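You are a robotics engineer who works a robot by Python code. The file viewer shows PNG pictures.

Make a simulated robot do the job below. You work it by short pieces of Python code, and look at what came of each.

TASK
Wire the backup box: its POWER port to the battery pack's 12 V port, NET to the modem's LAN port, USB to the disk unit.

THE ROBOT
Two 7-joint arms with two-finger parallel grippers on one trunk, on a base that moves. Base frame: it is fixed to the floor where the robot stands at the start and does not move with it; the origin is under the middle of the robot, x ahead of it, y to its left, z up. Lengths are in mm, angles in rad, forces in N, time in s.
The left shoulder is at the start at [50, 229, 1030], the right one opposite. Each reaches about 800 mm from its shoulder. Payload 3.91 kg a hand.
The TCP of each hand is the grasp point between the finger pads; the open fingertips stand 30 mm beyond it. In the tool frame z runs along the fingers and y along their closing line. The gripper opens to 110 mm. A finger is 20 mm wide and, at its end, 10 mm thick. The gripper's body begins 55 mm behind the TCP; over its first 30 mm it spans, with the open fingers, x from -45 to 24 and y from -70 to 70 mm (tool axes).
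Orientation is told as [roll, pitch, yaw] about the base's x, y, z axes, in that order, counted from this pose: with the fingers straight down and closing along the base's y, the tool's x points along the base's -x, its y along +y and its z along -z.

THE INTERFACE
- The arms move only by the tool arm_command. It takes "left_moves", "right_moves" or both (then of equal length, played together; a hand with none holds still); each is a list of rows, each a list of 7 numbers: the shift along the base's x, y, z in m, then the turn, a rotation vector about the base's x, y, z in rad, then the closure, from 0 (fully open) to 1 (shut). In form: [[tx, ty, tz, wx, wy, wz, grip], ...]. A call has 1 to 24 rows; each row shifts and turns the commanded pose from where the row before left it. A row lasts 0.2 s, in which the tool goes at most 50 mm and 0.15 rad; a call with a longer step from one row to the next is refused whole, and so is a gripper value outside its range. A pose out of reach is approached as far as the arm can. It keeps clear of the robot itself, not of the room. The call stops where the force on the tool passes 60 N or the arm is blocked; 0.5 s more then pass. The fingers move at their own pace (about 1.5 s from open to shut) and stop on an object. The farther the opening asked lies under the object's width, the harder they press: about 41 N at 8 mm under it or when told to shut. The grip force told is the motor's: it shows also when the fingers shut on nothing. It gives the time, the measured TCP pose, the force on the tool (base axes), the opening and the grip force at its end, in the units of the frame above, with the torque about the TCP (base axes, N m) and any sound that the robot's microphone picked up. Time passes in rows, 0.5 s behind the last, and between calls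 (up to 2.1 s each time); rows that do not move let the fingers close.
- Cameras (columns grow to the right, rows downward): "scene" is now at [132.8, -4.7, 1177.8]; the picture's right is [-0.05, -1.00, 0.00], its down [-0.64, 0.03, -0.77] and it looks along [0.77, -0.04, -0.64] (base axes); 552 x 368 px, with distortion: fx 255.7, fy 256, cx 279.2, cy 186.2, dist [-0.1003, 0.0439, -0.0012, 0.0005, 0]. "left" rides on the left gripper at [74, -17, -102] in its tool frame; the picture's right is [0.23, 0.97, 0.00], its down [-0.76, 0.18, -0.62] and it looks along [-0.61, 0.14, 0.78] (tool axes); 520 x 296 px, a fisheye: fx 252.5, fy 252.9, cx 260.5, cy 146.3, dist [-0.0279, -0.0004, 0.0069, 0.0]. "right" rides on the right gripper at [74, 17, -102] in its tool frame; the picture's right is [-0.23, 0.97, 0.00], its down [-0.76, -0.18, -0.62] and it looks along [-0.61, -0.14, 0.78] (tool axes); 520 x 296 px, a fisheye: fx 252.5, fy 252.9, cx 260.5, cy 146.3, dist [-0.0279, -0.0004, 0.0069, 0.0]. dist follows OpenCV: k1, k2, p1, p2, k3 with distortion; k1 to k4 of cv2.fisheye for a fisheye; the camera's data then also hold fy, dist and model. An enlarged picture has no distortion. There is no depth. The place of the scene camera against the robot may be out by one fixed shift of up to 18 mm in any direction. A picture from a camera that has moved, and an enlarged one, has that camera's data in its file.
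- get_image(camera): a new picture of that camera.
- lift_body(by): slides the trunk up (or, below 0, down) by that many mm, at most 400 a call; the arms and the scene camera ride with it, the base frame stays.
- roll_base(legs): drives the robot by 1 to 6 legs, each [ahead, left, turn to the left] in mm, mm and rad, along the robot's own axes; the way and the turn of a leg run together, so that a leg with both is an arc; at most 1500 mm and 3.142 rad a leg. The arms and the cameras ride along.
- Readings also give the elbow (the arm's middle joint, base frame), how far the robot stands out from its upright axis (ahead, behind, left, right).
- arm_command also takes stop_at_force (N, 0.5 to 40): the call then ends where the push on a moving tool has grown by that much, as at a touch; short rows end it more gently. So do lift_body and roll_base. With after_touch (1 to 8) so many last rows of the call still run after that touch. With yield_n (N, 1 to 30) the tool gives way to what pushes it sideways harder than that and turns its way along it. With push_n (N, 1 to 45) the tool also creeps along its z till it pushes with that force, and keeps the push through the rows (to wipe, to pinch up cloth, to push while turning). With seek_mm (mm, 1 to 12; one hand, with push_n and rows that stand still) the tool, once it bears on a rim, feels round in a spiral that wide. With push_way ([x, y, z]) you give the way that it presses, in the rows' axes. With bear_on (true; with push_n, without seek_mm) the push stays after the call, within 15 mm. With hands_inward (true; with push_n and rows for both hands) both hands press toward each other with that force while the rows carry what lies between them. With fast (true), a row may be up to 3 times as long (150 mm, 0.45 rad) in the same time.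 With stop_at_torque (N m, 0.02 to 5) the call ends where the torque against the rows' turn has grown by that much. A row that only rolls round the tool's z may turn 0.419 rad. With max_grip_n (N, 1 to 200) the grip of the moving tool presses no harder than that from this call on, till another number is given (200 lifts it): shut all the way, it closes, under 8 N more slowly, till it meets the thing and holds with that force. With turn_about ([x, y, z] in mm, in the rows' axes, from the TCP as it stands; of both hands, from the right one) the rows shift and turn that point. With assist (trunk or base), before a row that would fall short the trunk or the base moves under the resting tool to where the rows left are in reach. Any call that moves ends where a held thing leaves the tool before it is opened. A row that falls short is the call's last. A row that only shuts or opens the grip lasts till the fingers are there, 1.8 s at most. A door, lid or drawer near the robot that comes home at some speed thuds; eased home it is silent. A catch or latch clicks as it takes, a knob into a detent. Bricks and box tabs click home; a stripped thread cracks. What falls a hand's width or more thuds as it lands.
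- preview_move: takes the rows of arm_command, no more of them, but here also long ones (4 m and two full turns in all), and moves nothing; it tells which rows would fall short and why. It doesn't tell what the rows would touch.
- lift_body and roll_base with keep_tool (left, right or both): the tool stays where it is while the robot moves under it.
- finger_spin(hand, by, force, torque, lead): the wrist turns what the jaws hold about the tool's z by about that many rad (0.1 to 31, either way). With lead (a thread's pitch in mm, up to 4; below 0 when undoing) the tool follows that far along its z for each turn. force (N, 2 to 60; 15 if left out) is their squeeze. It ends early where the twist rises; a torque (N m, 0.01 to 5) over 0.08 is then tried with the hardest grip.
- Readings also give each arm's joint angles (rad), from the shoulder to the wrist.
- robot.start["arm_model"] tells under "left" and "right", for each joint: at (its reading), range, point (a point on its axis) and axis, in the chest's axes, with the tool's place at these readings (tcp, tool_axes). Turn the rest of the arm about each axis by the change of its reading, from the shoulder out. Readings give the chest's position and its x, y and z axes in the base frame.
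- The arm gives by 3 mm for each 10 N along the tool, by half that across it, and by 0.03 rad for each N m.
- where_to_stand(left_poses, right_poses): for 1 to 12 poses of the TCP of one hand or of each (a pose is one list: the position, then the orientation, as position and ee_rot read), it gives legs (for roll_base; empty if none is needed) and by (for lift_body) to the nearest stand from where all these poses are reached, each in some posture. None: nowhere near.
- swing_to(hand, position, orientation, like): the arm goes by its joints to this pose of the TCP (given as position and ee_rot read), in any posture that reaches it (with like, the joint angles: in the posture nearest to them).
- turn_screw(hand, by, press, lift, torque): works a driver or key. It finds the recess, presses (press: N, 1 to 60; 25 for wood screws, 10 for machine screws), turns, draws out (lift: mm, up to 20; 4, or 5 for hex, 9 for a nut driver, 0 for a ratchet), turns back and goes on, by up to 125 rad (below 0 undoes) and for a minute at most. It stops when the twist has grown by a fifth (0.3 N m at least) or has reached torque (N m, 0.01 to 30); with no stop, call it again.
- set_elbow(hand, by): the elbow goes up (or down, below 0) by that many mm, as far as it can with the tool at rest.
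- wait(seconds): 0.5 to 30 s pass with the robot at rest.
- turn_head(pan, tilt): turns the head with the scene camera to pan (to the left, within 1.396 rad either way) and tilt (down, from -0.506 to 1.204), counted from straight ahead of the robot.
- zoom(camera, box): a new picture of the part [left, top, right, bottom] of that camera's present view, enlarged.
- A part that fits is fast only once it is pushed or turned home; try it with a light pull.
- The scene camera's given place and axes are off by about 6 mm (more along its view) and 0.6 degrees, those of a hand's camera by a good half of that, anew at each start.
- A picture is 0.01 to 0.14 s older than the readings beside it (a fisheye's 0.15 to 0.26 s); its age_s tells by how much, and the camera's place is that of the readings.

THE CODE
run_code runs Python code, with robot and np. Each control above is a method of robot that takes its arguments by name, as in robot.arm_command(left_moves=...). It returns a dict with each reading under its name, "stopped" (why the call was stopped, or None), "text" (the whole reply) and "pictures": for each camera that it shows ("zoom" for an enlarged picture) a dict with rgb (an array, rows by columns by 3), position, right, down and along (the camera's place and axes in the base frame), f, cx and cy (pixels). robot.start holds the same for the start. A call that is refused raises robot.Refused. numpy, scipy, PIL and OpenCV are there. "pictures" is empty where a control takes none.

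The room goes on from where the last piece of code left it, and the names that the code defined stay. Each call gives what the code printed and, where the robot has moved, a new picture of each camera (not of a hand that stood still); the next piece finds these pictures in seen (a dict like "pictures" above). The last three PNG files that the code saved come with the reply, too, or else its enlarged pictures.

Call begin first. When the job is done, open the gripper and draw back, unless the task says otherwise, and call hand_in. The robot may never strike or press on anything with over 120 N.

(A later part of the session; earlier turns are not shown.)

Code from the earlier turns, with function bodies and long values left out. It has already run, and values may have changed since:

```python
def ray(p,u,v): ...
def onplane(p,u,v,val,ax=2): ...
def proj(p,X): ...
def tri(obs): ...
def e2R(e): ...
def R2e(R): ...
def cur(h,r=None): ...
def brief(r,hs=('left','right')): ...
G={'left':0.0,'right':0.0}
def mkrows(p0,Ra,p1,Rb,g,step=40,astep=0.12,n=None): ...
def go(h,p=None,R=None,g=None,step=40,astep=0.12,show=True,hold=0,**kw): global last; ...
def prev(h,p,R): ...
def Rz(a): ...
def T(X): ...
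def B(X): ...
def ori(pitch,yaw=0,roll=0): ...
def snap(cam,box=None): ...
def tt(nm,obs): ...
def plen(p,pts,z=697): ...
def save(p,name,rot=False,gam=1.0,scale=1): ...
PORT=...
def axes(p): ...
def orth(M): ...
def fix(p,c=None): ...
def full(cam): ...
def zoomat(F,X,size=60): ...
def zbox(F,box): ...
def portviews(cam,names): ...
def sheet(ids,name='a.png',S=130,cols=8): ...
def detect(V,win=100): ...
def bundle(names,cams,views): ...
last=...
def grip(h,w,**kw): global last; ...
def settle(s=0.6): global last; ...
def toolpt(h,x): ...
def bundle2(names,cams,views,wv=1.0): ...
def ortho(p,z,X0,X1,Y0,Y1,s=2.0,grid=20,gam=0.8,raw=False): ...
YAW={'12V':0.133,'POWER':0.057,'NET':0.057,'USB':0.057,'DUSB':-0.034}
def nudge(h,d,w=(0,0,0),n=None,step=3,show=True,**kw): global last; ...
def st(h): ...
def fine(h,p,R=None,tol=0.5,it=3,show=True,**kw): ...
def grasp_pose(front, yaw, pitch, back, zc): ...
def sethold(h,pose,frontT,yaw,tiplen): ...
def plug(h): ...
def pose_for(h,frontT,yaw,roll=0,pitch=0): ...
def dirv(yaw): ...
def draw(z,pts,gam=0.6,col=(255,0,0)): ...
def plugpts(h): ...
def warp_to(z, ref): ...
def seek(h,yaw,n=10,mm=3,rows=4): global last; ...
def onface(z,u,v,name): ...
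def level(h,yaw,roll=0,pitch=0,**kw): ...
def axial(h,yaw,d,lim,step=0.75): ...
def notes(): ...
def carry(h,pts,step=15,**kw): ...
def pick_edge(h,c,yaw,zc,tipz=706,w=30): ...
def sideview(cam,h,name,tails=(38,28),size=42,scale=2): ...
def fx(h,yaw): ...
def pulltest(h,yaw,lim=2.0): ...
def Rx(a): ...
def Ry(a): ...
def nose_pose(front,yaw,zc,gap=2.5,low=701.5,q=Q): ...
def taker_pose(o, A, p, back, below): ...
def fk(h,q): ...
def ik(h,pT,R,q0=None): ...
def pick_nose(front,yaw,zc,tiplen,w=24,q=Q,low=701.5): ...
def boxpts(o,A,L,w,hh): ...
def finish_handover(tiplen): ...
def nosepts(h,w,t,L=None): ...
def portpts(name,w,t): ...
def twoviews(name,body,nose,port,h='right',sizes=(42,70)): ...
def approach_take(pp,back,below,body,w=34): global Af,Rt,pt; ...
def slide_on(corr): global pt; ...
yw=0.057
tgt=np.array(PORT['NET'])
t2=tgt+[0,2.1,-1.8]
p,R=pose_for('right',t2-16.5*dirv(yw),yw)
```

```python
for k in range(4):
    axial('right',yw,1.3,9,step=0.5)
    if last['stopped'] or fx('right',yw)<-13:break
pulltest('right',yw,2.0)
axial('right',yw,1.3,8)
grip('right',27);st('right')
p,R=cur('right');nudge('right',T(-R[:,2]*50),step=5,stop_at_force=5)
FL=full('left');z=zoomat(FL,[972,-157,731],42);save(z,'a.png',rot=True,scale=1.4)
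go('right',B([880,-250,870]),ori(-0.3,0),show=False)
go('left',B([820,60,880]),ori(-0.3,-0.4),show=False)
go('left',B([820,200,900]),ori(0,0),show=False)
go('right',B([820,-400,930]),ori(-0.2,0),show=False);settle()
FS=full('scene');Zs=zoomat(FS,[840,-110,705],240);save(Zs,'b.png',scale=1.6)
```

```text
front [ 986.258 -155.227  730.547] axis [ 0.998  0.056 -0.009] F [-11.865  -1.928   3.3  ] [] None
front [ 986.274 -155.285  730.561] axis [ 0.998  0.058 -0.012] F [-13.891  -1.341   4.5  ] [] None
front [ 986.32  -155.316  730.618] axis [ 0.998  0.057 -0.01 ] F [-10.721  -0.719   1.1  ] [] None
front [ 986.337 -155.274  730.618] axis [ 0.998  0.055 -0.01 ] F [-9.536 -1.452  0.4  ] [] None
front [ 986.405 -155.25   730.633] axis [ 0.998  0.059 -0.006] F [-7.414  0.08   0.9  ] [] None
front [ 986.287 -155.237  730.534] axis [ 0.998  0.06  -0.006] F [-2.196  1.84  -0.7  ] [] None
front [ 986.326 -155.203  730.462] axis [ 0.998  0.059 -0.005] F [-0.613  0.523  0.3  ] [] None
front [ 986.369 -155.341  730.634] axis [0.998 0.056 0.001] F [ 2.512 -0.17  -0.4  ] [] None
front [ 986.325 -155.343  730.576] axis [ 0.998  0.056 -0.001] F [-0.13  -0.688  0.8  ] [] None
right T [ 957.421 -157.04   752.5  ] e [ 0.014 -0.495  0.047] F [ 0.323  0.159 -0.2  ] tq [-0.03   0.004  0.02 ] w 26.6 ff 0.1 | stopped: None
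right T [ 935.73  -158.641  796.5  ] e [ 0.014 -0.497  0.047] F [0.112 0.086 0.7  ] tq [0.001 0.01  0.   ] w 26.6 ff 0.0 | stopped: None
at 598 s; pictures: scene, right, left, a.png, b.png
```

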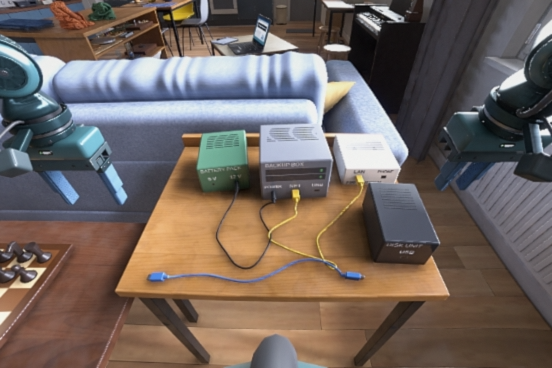

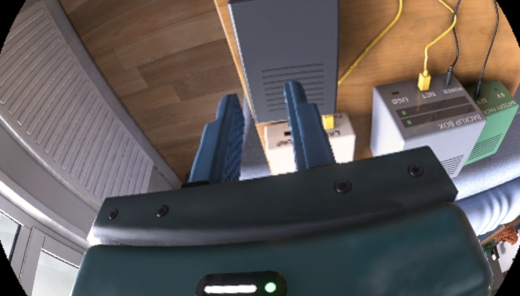

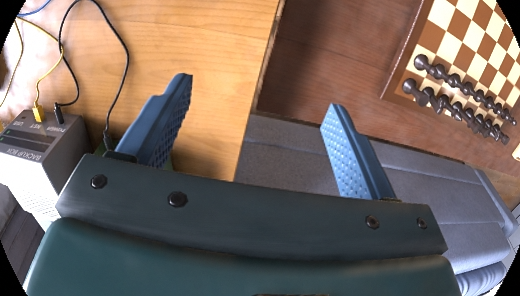

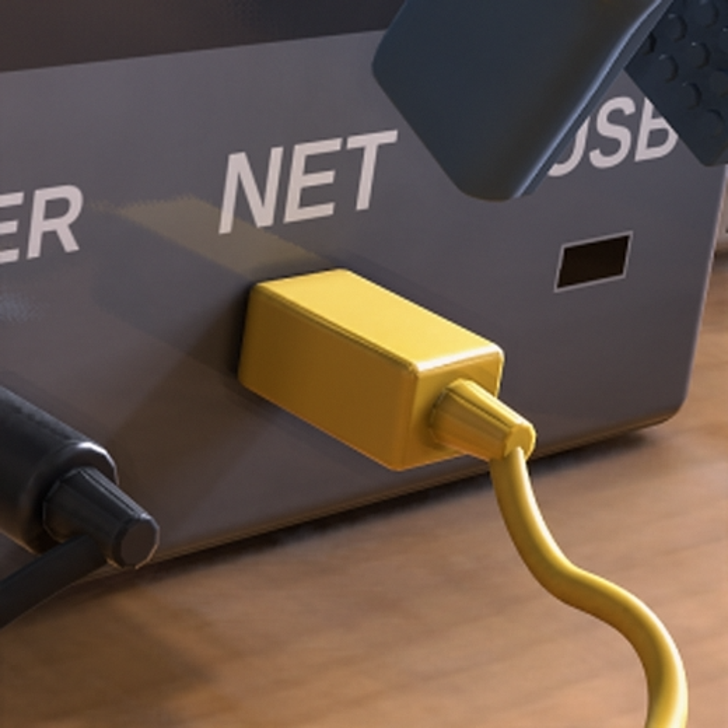

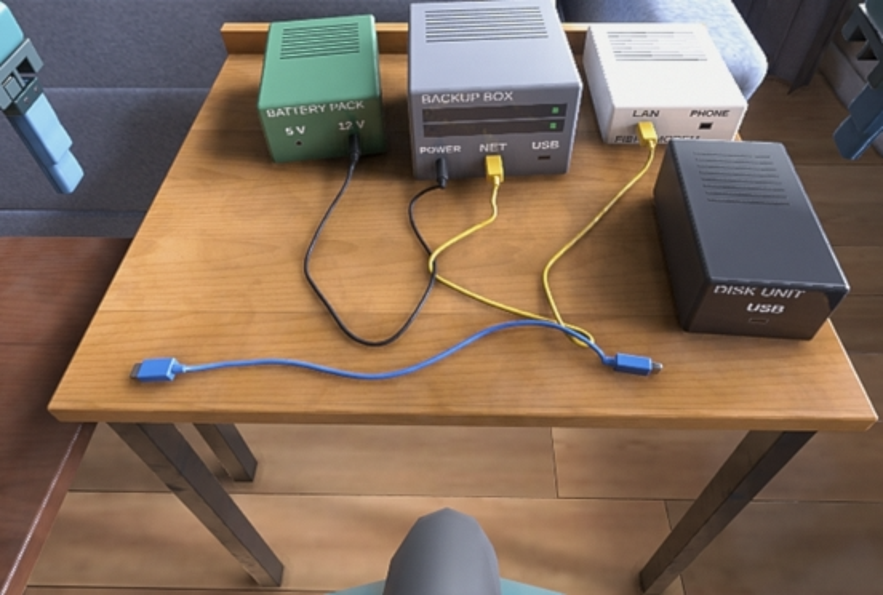

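```python
pg,Rg=grasp_pose([767.5,141],1.53,0.47,23,700.8);print(pg,ik('left',pg,Rg))
sethold('left',(B(pg),Rg),[767.5,141,704.5],1.53,8)
print(ik('left',*pose_for('left',PORT['USB'],0.057)))
G['left']=1-32/110
go('left',B([790,160,850]),ori(0,0.8),show=False)
fine('left',[768,135,785],ori(0.0,1.5),it=1);settle();brief(last,('left',))
FL=full('left');z=zoomat(FL,[767,125,706],100)
save(ortho(z,709,730,805,85,170,9,10),'a.png')
```

```text
[766.371 113.352 732.076] (array([ 1.065,  0.767, -1.427,  2.067,  0.989, -1.997,  2.772]), 0.0)
(array([ 1.286, -0.12 , -1.478,  1.068,  0.813, -1.397,  1.281]), 0.0)
left T [769.073 133.327 786.2  ] e [-0.003 -0.001  1.493] F [ 0.185 -0.125 -0.3  ] tq [-0.03   0.004 -0.01 ] w 31.8 ff 0.0 | stopped: None
t 602.2 stopped: None
  left [745.5 232.  786.5] [-0.003 -0.001  1.621] F [-0.7 -0.2  0.2] T [-0.01  0.   -0.01] w 31.8 ff 0.1
     q [ 1.068  1.103 -1.176  2.157  1.353 -1.639  2.492] elbow [536.2 450.2 959.2]
at 602 s; pictures: scene, left, a.png
```

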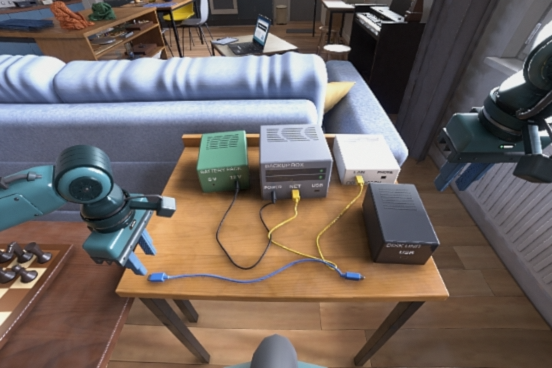

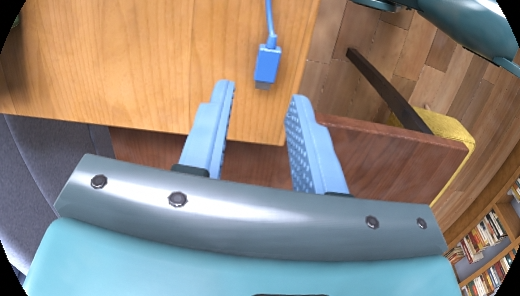

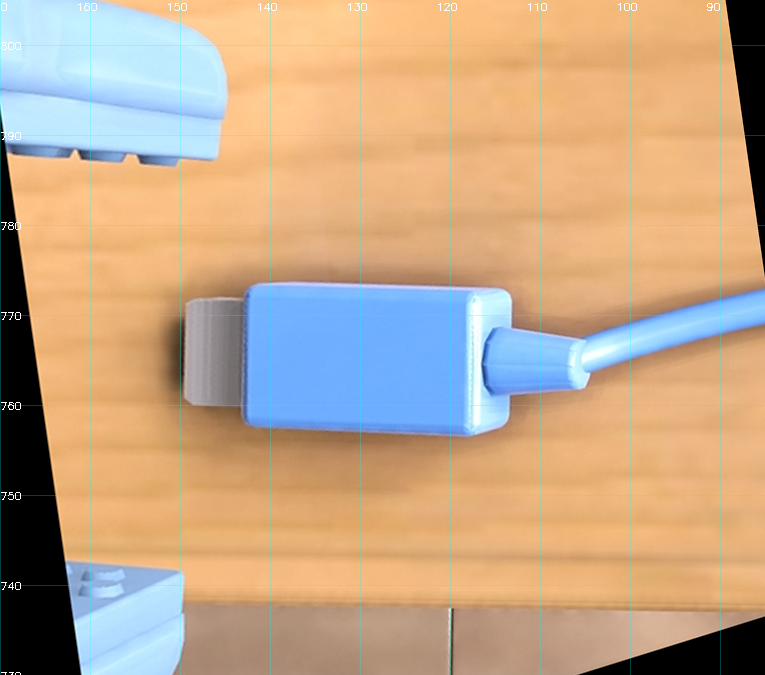

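```python
pg,Rg=grasp_pose([765.5,143],1.535,0.43,23,700.8);G['left']=1-28/110
prev('left',B(pg),Rg)
fine('left',pg+[0,0,22],Rg,it=2,step=15)
fine('left',pg+[0,0,6],Rg,it=2,step=8,show=False)
fine('left',pg,Rg,it=3,step=2,stop_at_force=4);brief(last,('left',))
FL=full('left');save(zoomat(FL,[765,130,705],90),'a.png',rot=True)
```

```text
every row is in reach
left T [765.231 116.281 754.8  ] e [ 0.003 -0.427  1.531] F [ 0.133 -0.522  0.2  ] tq [-0.032 -0.016 -0.01 ] w 27.9 ff 0.0 | stopped: None
left T [764.701 116.855 732.2  ] e [ 0.007 -0.432  1.532] F [-0.384  0.151 -0.1  ] tq [-0.018 -0.058  0.02 ] w 27.9 ff 0.0 | stopped: None
t 608.4 stopped: None
  left [743.1 215.  732.2] [ 0.007 -0.432  1.662] F [-0.4  0.1 -0.1] T [-0.01 -0.06  0.02] w 27.9 ff 0.0
     q [ 1.14   0.803 -1.497  2.082  1.054 -1.92   2.791] elbow [610.6 399.2 932.1]
  > left joints allow a turn about the tool's z of: [5.934, -0.175]
at 608 s; pictures: scene, left, a.png
```

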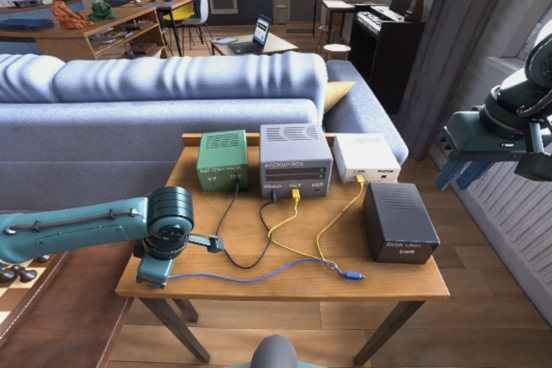

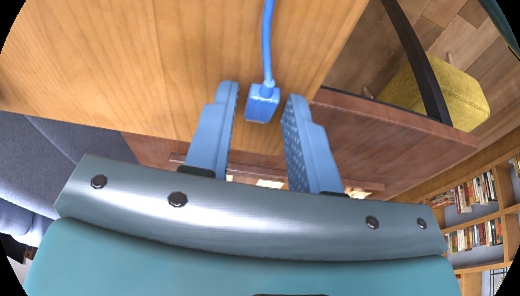

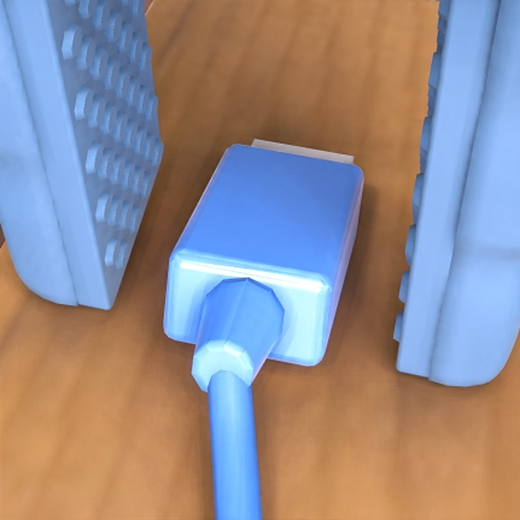

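```python
grip('left',0);settle();st('left')
PG=cur('left');nrm=dirv(1.535+np.pi/2);fr=np.array([765.5,143,704.5]);fr=fr+nrm*((toolpt('left',[0,0,25])-fr)@nrm)
sethold('left',PG,fr,1.535,8)
nudge('left',[5,-5,30],step=6,stop_at_force=5)
yw=0.057;tgt=np.array(PORT['USB'])
carry('left',[([815,105,770],1.2),([885,10,795],0.6),([915,-120,795],0.2),([935,-213,770],yw),(tgt-28*dirv(yw),yw)],step=10,stop_at_force=5)
```

```text
left T [764.701 116.855 732.2  ] e [ 0.004 -0.433  1.531] F [ 0.332 -0.548  0.4  ] tq [0.004 0.03  0.   ] w 14.8 ff 41.2 | stopped: None
left T [769.976 110.921 762.1  ] e [ 0.004 -0.433  1.531] F [-0.384  0.151  0.2  ] tq [ 0.005 -0.041 -0.03 ] w 14.8 ff 40.4 | stopped: None
[811.584 105.741 771.726] e [ 0.005 -0.434  1.197] F [ 0.767 -0.302 -0.7  ] []
[886.475  11.483 793.491] e [-0.001 -0.425  0.596] F [-0.172  0.224  0.4  ] []
[ 916.066 -118.594  795.037] e [ 0.004 -0.442  0.202] F [-0.052 -0.397  0.1  ] []
[ 935.189 -214.865  772.075] e [ 0.008 -0.432  0.05 ] F [-0.185  0.125  0.   ] []
[ 960.684 -213.594  728.101] e [ 0.009 -0.433  0.051] F [-0.073  0.211  0.6  ] []
at 631 s; pictures: scene, left
```

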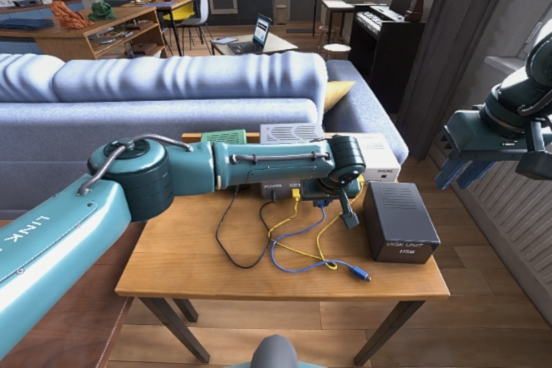

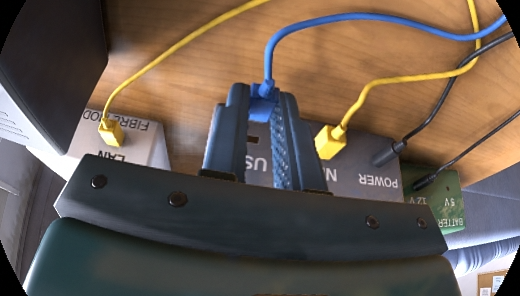

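```python
G['right']=1-90/110
go('right',B([810,-385,835]),ori(-0.65,0.6),show=False);st('right')
p,R=pose_for('left',tgt-12.5*dirv(yw),yw);fine('left',p,R,step=2,tol=0.4,it=4,stop_at_force=4);settle()
def look2(X,sizes={'left':70,'right':42}):
    ims=[]
    for cam,nm in(('left','a.png'),('right','b.png')):
        F=full(cam);z=zoomat(F,X,sizes[cam]);save(z,nm,rot=True,gam=0.75,scale=1.5)
        print(cam,'px/mm',z['f']*1.5/np.linalg.norm(T(z['position'])-X),'right',-T(z['right']),'down',-T(z['down']))
look2(tgt-[8,0,0])
```

```text
right T [ 810.153 -383.257  834.8  ] e [-0.006 -0.649  0.597] F [ 0.948 -1.233 -0.3  ] tq [ 0.009 -0.011 -0.02 ] w 90.2 ff 0.1 | stopped: None
left T [ 951.752 -214.288  758.6  ] e [-0.001 -0.43   0.055] F [-0.233  0.535 -0.9  ] tq [ 0.009 -0.011 -0.01 ] w 14.8 ff 41.7 | stopped: None
left px/mm 16.44839422997418 right [ 0.261 -0.961  0.095] down [-0.419 -0.202 -0.885]
right px/mm 7.5559445179658224 right [ 0.393 -0.91  -0.132] down [-0.287  0.015 -0.958]
at 638 s; pictures: scene, right, left, a.png, b.png
```

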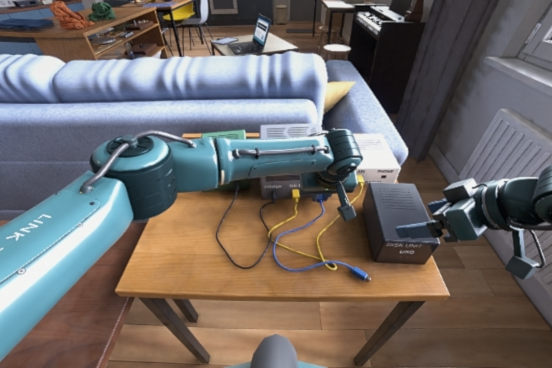

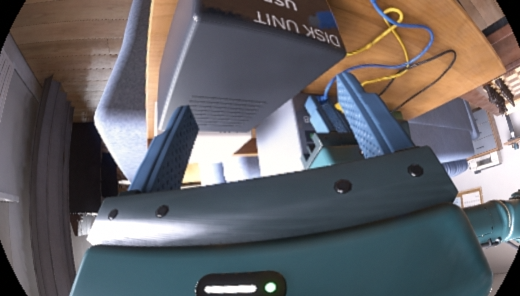

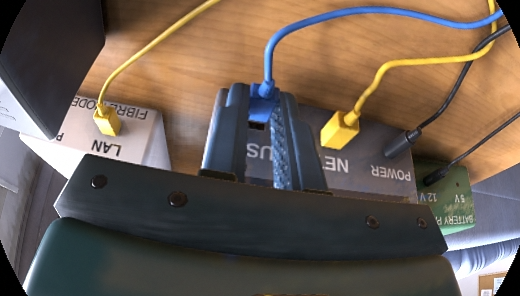

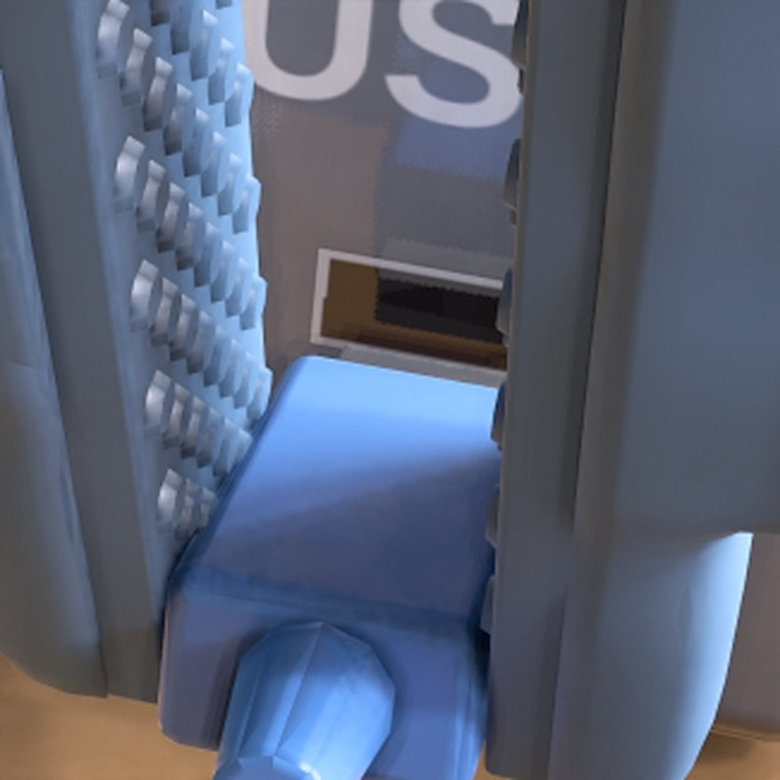

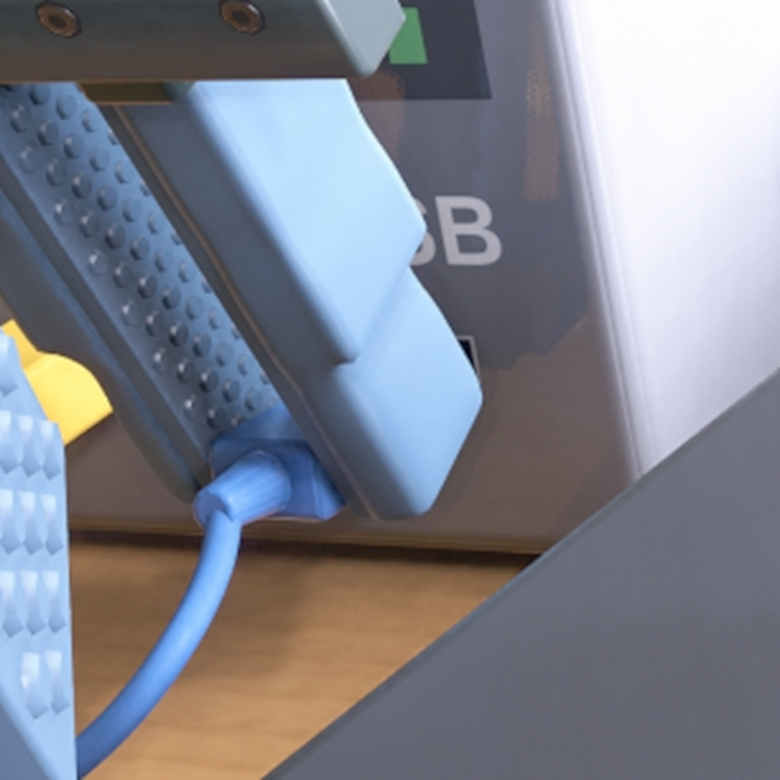

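```python
def look2(X,sizes={'left':70,'right':42}):
    global ZZ;ZZ={}
    for cam,nm in(('left','a.png'),('right','b.png')):
        F=full(cam);z=zoomat(F,X,sizes[cam]);ZZ[cam]=z;save(z,nm,rot=True,gam=0.75,scale=1.5)
def upr(cam,u,v):
    o,d=ray(fix(ZZ[cam]),519-((u+0.5)/1.5-0.5),519-((v+0.5)/1.5-0.5));return T(o),T(d)
def reloff(name,obs):
    # obs: cam, port pixel, port point (axial,left,up), plug pixel, plug point from its shoulder
    Rp=Rz(YAW[name]);c=np.array(PORT[name]);A=np.zeros((3,3));b=np.zeros(3);rs=[]
    for cam,pu,pp,qu,qp in obs:
        o,d=upr(cam,*pu);e=c+Rp@np.array(pp,float)-o;o=o+e-d*(e@d)
        _,d2=upr(cam,*qu);M=np.eye(3)-np.outer(d2,d2);o2=o-Rp@np.array(qp,float);A+=M;b+=M@o2;rs.append((M,o2))
    X=np.linalg.solve(A,b);print('shoulder rel. to port (axial,left,up)',Rp.T@(X-c),'res',[round(float(np.linalg.norm(M@(X-o))),2) for M,o in rs])
look2(tgt-[8,0,0])
reloff('USB',[('left',(330,259),(0,6.6,2.85),(343,346),(5.7,6,2.25)),('right',(470,341),(0,-6.6,2.85),(325,520),(-26,-8,-4.5))])
```

```text
shoulder rel. to port (axial,left,up) [-16.825  -2.694   3.015] res [1.2, 1.2]
at 638 s; pictures: a.png, b.png
```

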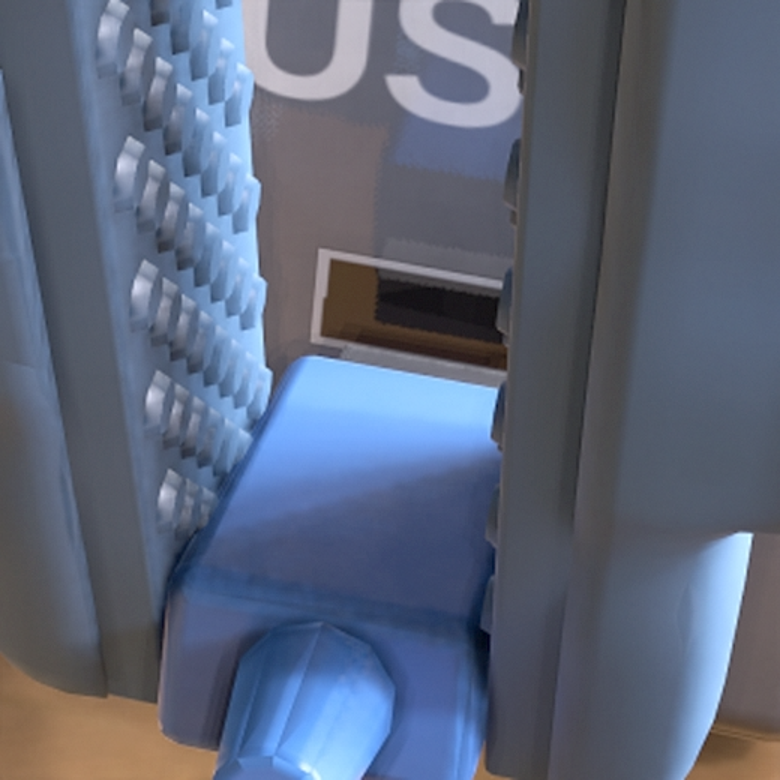

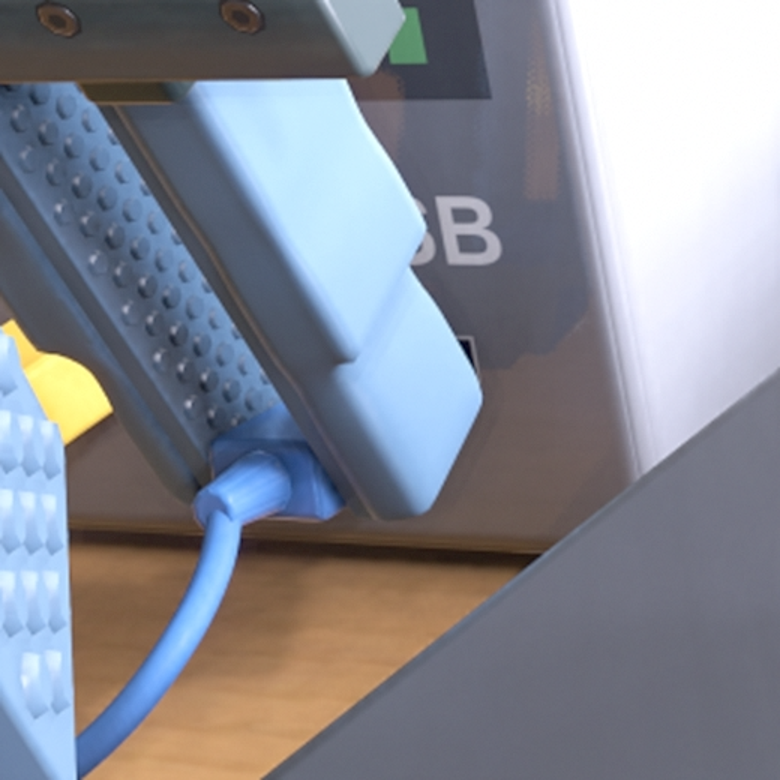

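```python
print(upr('left',330,259)[1])
nudge('left',[0,1.8,0],step=1,show=False)
for k in range(5):
    axial('left',yw,2.0,3,step=0.7)
    if last['stopped'] or fx('left',yw)<-2:break
settle();look2(tgt-[6,0,0])
```

```text
[ 0.845  0.19  -0.5  ]
front [ 979.926 -211.942  730.821] axis [ 0.998  0.057 -0.003] F [ 0.005 -0.51   0.2  ] [] None
front [ 980.681 -212.198  729.695] axis [ 0.998  0.055 -0.004] F [-1.548 -0.114  0.9  ] [] None
front [ 980.732 -211.946  730.021] axis [ 0.998  0.057 -0.003] F [-1.469 -0.231 -0.2  ] [] STOP
at 643 s; pictures: scene, left, a.png, b.png
```

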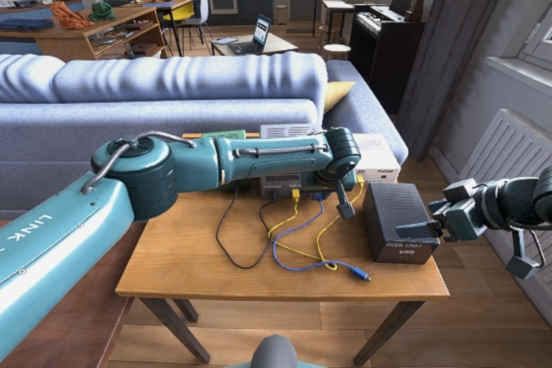

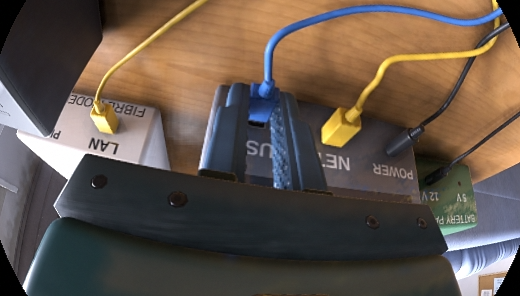

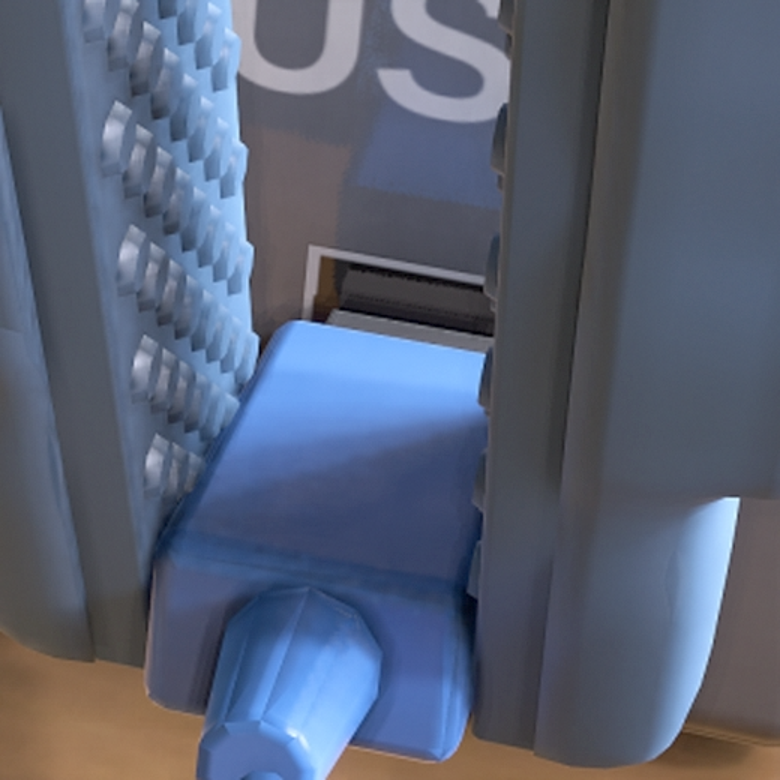

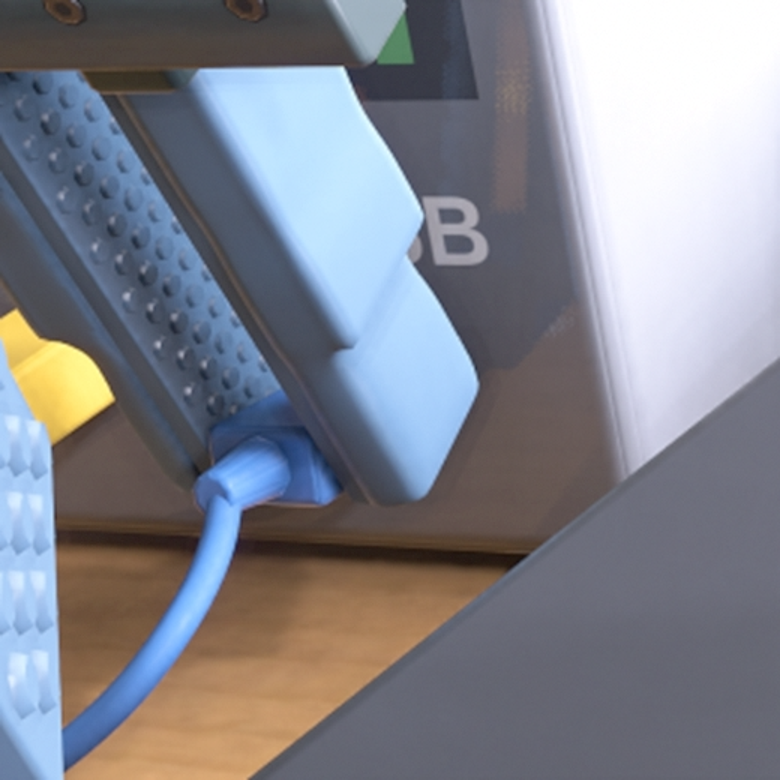

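```python
nudge('left',-1.5*dirv(yw),step=1,show=False)
nudge('left',[0,0.4,2.3],step=1,show=False);settle()
for k in range(2):
    axial('left',yw,1.7,5,step=0.6)
    if last['stopped'] or fx('left',yw)<-4:break
settle();look2(tgt-[6,0,0])
```

```text
front [ 981.977 -211.21   732.574] axis [ 0.998  0.057 -0.001] F [-1.769  0.335  0.2  ] [] None
front [ 983.897 -210.605  733.195] axis [ 0.998  0.057 -0.004] F [-2.94   1.676  0.1  ] [] None
at 647 s; pictures: scene, a.png, b.png
```

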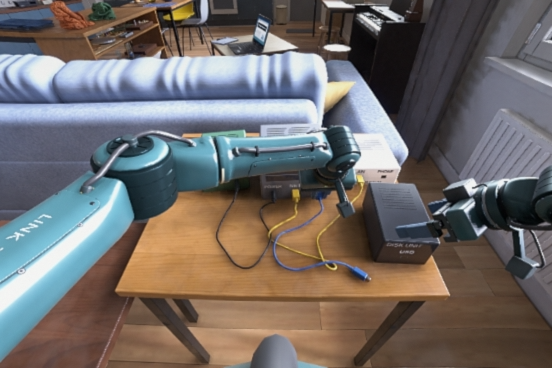

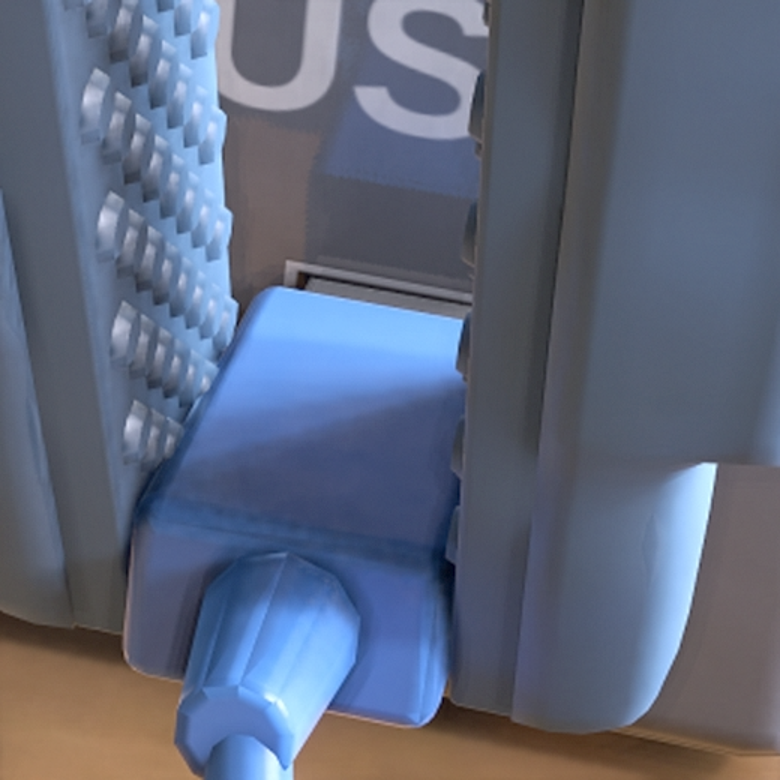

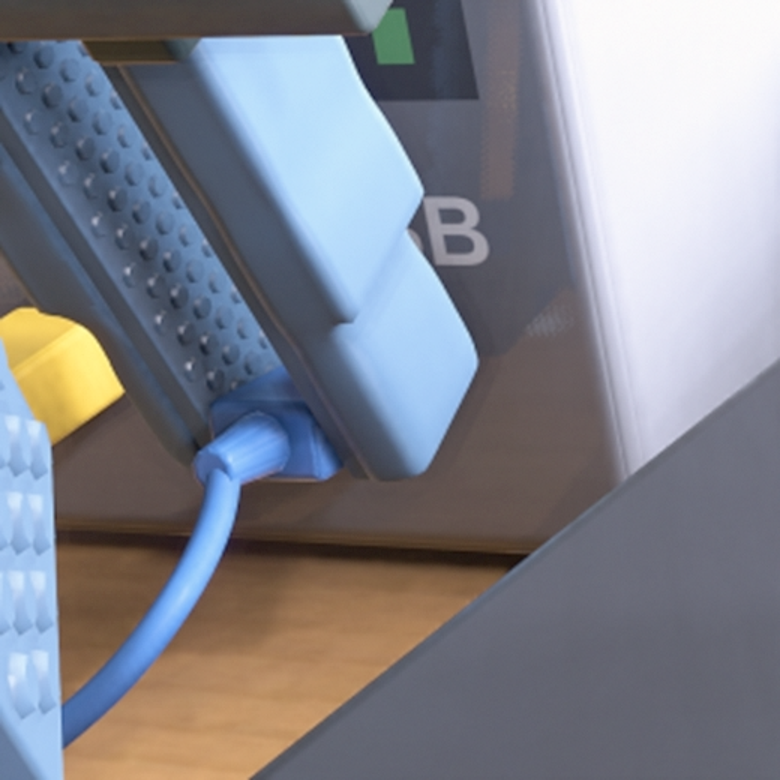

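```python
for k in range(9):
    axial('left',yw,1.6,9,step=0.6)
    if last['stopped'] or fx('left',yw)<-14:break
look2(tgt-[6,0,0])
```

```text
front [ 983.758 -212.556  733.891] axis [ 0.998  0.054 -0.008] F [-4.74   1.304  0.1  ] [] None
front [ 983.702 -212.559  733.84 ] axis [ 0.998  0.054 -0.01 ] F [-5.271 -0.427 -0.4  ] [] None
front [ 983.589 -211.73   732.14 ] axis [ 0.998  0.056 -0.01 ] F [-7.813  0.664  0.2  ] [] None
front [ 985.959 -211.229  733.336] axis [ 0.998  0.057 -0.014] F [-9.741  1.232  1.4  ] [] None
front [ 985.707 -211.407  732.511] axis [ 0.998  0.055 -0.015] F [-11.525   3.097   0.7  ] [] None
front [ 986.162 -211.427  732.559] axis [ 0.998  0.053 -0.017] F [-12.938   3.16    1.3  ] [] None
front [ 987.583 -211.188  732.96 ] axis [ 0.998  0.055 -0.017] F [-13.687   3.506   0.1  ] [] None
front [ 988.721 -210.299  732.859] axis [ 0.998  0.055 -0.017] F [-13.026   2.159  -0.4  ] ['heard: snap'] None
front [ 990.244 -210.225  732.282] axis [ 0.998  0.057 -0.02 ] F [-17.317   3.684   0.4  ] [] None
at 655 s; pictures: scene, left, a.png, b.png
```

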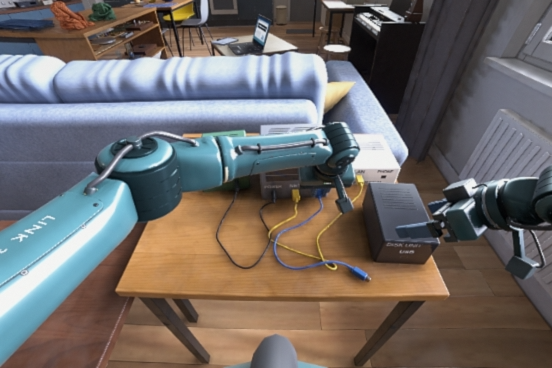

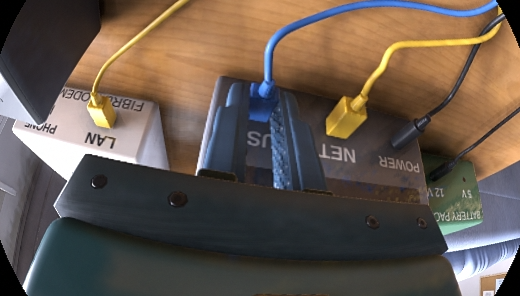

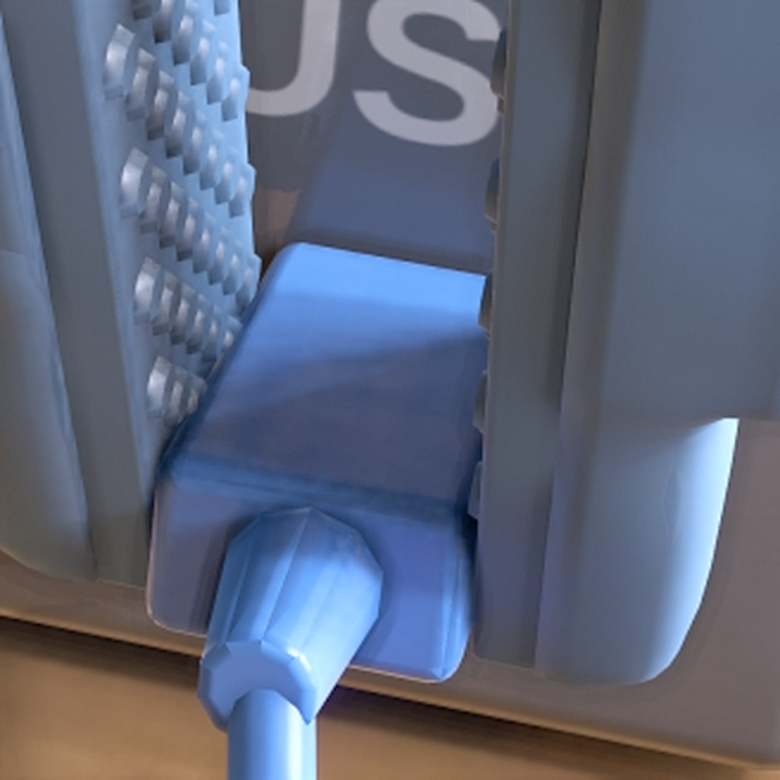

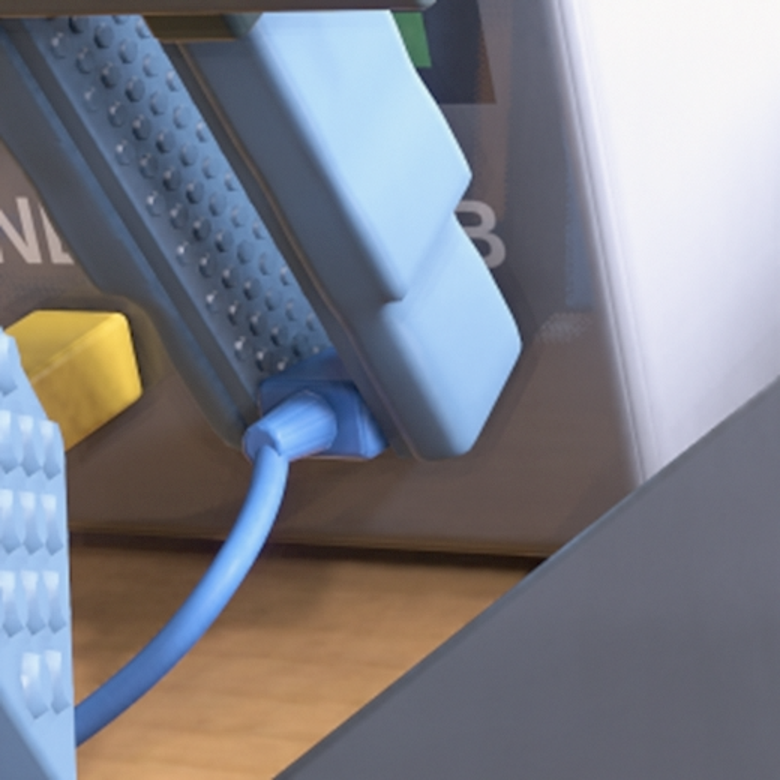

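```python
axial('left',yw,-3,30)
pulltest('left',yw,1.5)
axial('left',yw,1.3,8)
grip('left',27);st('left')
p,R=cur('left');nudge('left',T(-R[:,2]*50),step=5,stop_at_force=5)
FR=full('right');z=zoomat(FR,[975,-212,731],42);save(z,'a.png',rot=True,scale=1.4)
go('right',B([800,-420,920]),ori(-0.3,0.1),show=False)
go('left',B([880,-170,860]),ori(-0.2,-0.3),show=False)
G['left']=1-36/110
p=[775,-262,800];R=ori(0.1,-1.9);prev('left',B(p),R)
FS=full('scene');Zs=zoomat(FS,[790,-280,705],110);save(Zs,'b.png',scale=1.5)
```

```text
front [ 990.302 -210.338  732.236] axis [ 0.998  0.057 -0.014] F [-11.366   2.863   0.4  ] [] None
front [ 990.367 -210.244  732.292] axis [ 0.998  0.057 -0.008] F [-6.62   1.049 -0.2  ] [] None
front [ 990.34  -210.202  732.243] axis [ 0.998  0.057 -0.006] F [-4.06   0.056 -0.4  ] [] None
front [ 990.334 -210.364  732.221] axis [ 0.999  0.054 -0.003] F [-2.127 -1.022 -0.4  ] [] None
front [ 990.362 -210.363  732.247] axis [ 0.999  0.054 -0.002] F [-1.02  -0.011 -0.9  ] [] None
front [ 988.459 -211.273  732.678] axis [0.998 0.055 0.003] F [-0.085 -3.139 -2.1  ] [] None
front [ 988.448 -211.354  732.657] axis [0.999 0.054 0.006] F [ 4.135 -3.428 -2.3  ] [] None
front [ 988.378 -211.304  732.6  ] axis [ 0.999  0.054 -0.   ] F [ 0.802 -1.678 -3.5  ] [] None
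left T [ 963.885 -211.739  760.6  ] e [-0.    -0.433  0.053] F [-0.211 -0.073  0.6  ] tq [ 0.003  0.02  -0.01 ] w 26.8 ff 0.1 | stopped: None
left T [ 940.315 -212.288  805.4  ] e [ 0.    -0.432  0.053] F [-0.013 -0.099 -0.3  ] tq [-0.032 -0.016  0.01 ] w 26.8 ff 0.0 | stopped: None
every row is in reach
at 666 s; pictures: scene, right, left, a.png, b.png
```

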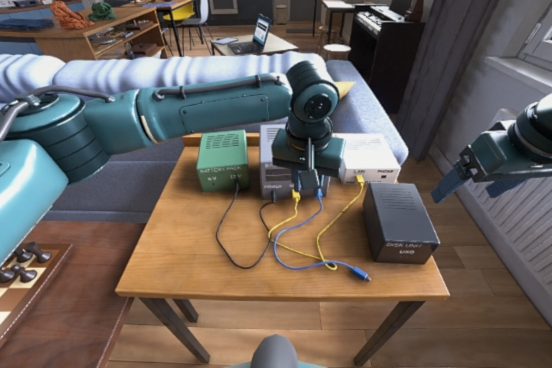

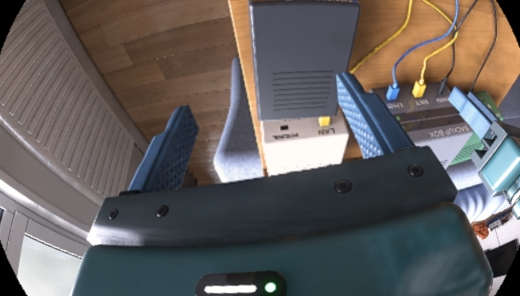

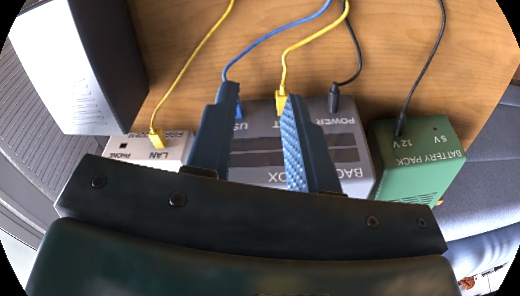

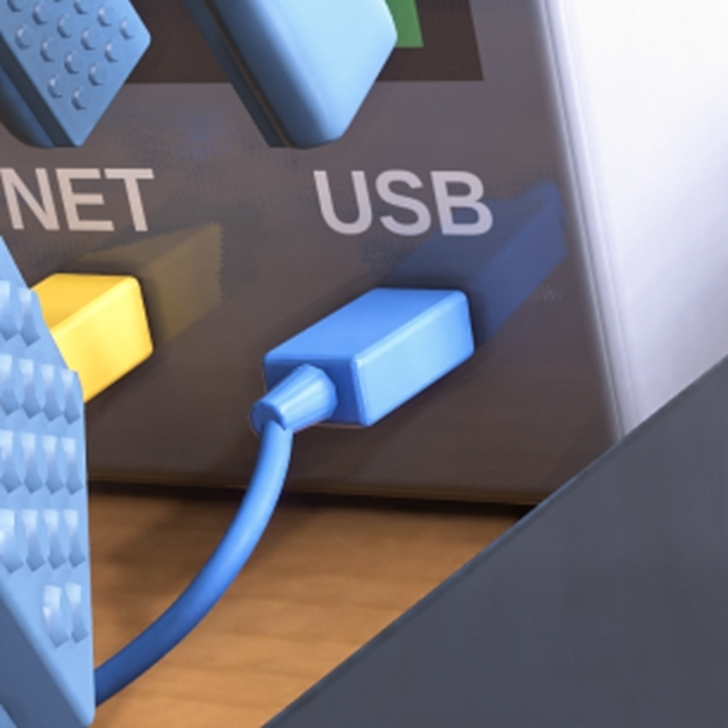

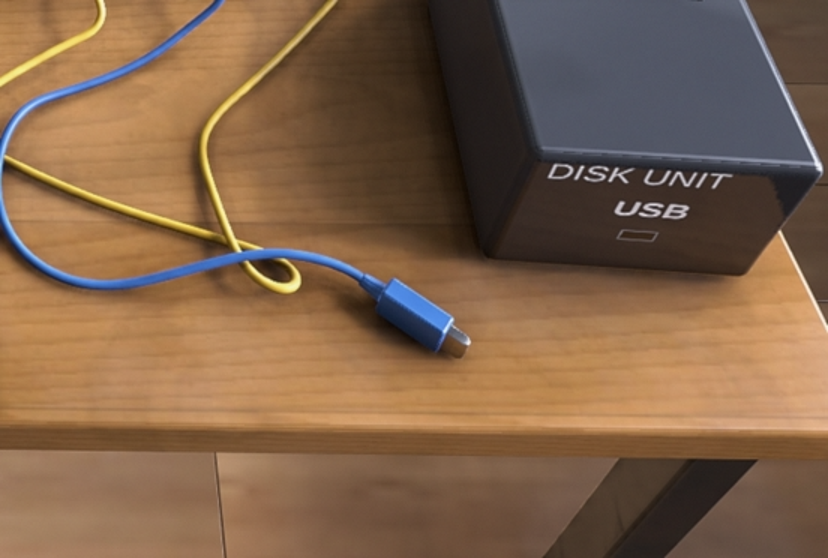

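```python
print(T(onplane(Zs,385/1.5,292/1.5,710)),T(onplane(Zs,445/1.5,333/1.5,710)))
for q in(0.35,0.2,0.1):
    pg,Rg=nose_pose([764,-273],-2.2,708,q=q);print(q,pg,*ik('left',pg,Rg));prev('left',B(pg+[0,0,40]),Rg)
for p,R in(([905,-335,800],ori(-0.6,-0.9)),([890,-330,800],ori(-0.7,-1.2))):print(*ik('left',p,R))
sethold('right',(B([0,0,0]),ori(-0.25,0)),[22,0,-25],0,8)
print(*ik('right',*pose_for('right',[795,-372,731],-0.034)))
```

```text
[ 779.112 -266.747  710.   ] [ 761.75  -286.563  710.   ]
0.35 [ 750.947 -290.933  733.11 ] [ 1.164 -0.391 -1.571  1.227  0.962 -1.84  -0.62 ] 11.3
left hand would fall short: row 19, 20 (row 19: joint 2 at its end (1 is at the shoulder); short by 4.0 mm and 0.035 rad; no clear posture reaches the last pose from here; it does with the base -71.0 mm ahead and -71.0 to the left; it does with the tool turned by [-0.122, -0.209, -0.087] rad about the base axes; with assist the robot looks for a place from which the rows are in reach)
0.2 [ 753.254 -287.764  732.889] [ 1.44  -0.384 -1.809  1.224  1.411 -1.522 -0.559] 0.0
every row is in reach
0.1 [ 754.911 -285.487  732.348] [ 1.422 -0.316 -1.772  1.27   1.423 -1.466 -0.583] 0.0
every row is in reach
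[ 1.439 -0.178 -1.633  1.149  1.171 -0.949  0.542] 0.0
[ 1.369 -0.065 -1.571  1.25   1.272 -0.826  0.162] 0.0
[ 1.681  1.145 -2.033  2.287 -2.031  1.188 -1.859] 0.0
at 666 s; pictures: scene
```

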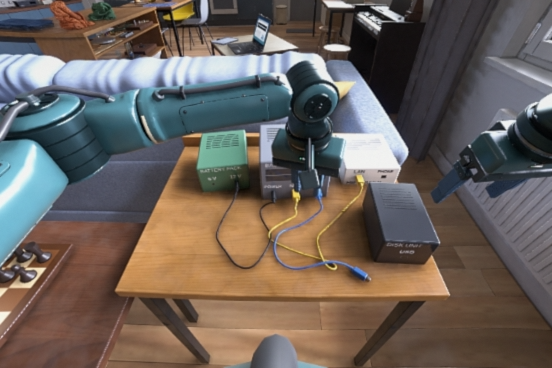

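```python
go('left',B([830,-90,900]),ori(0,-0.8),show=False)
last=robot.roll_base(legs=[[0,-90,0]]);print(last['robot x, y, heading'],notes())
go('left',B([780,-230,850]),ori(0.1,-1.7),show=False)
fine('left',[752,-297,810],ori(0.1,-2.25),it=1);settle();brief(last,('left',))
FL=full('left');z=zoomat(FL,[772,-275,710],100)
save(ortho(z,716,730,810,-320,-235,9,10),'a.png')
```

```text
[426.5, -153.5, 0.13] []
left T [ 752.842 -298.614  811.5  ] e [ 0.003  0.1   -2.254] F [ 0.332 -0.548  0.3  ] tq [-0.038  0.015  0.   ] w 35.7 ff 0.0 | stopped: None
t 673.3 stopped: None
  left [ 785.3 -198.1  811.6] [ 0.005  0.095 -2.121] F [ 1.1 -0.5 -0.1] T [-0.02  0.   -0.01] w 35.7 ff 0.1
     q [ 1.511 -0.038 -1.6    1.66   1.454 -1.63  -0.555] elbow [ 752.1   87.4 1010.2]
at 673 s; pictures: scene, right, left, a.png
```

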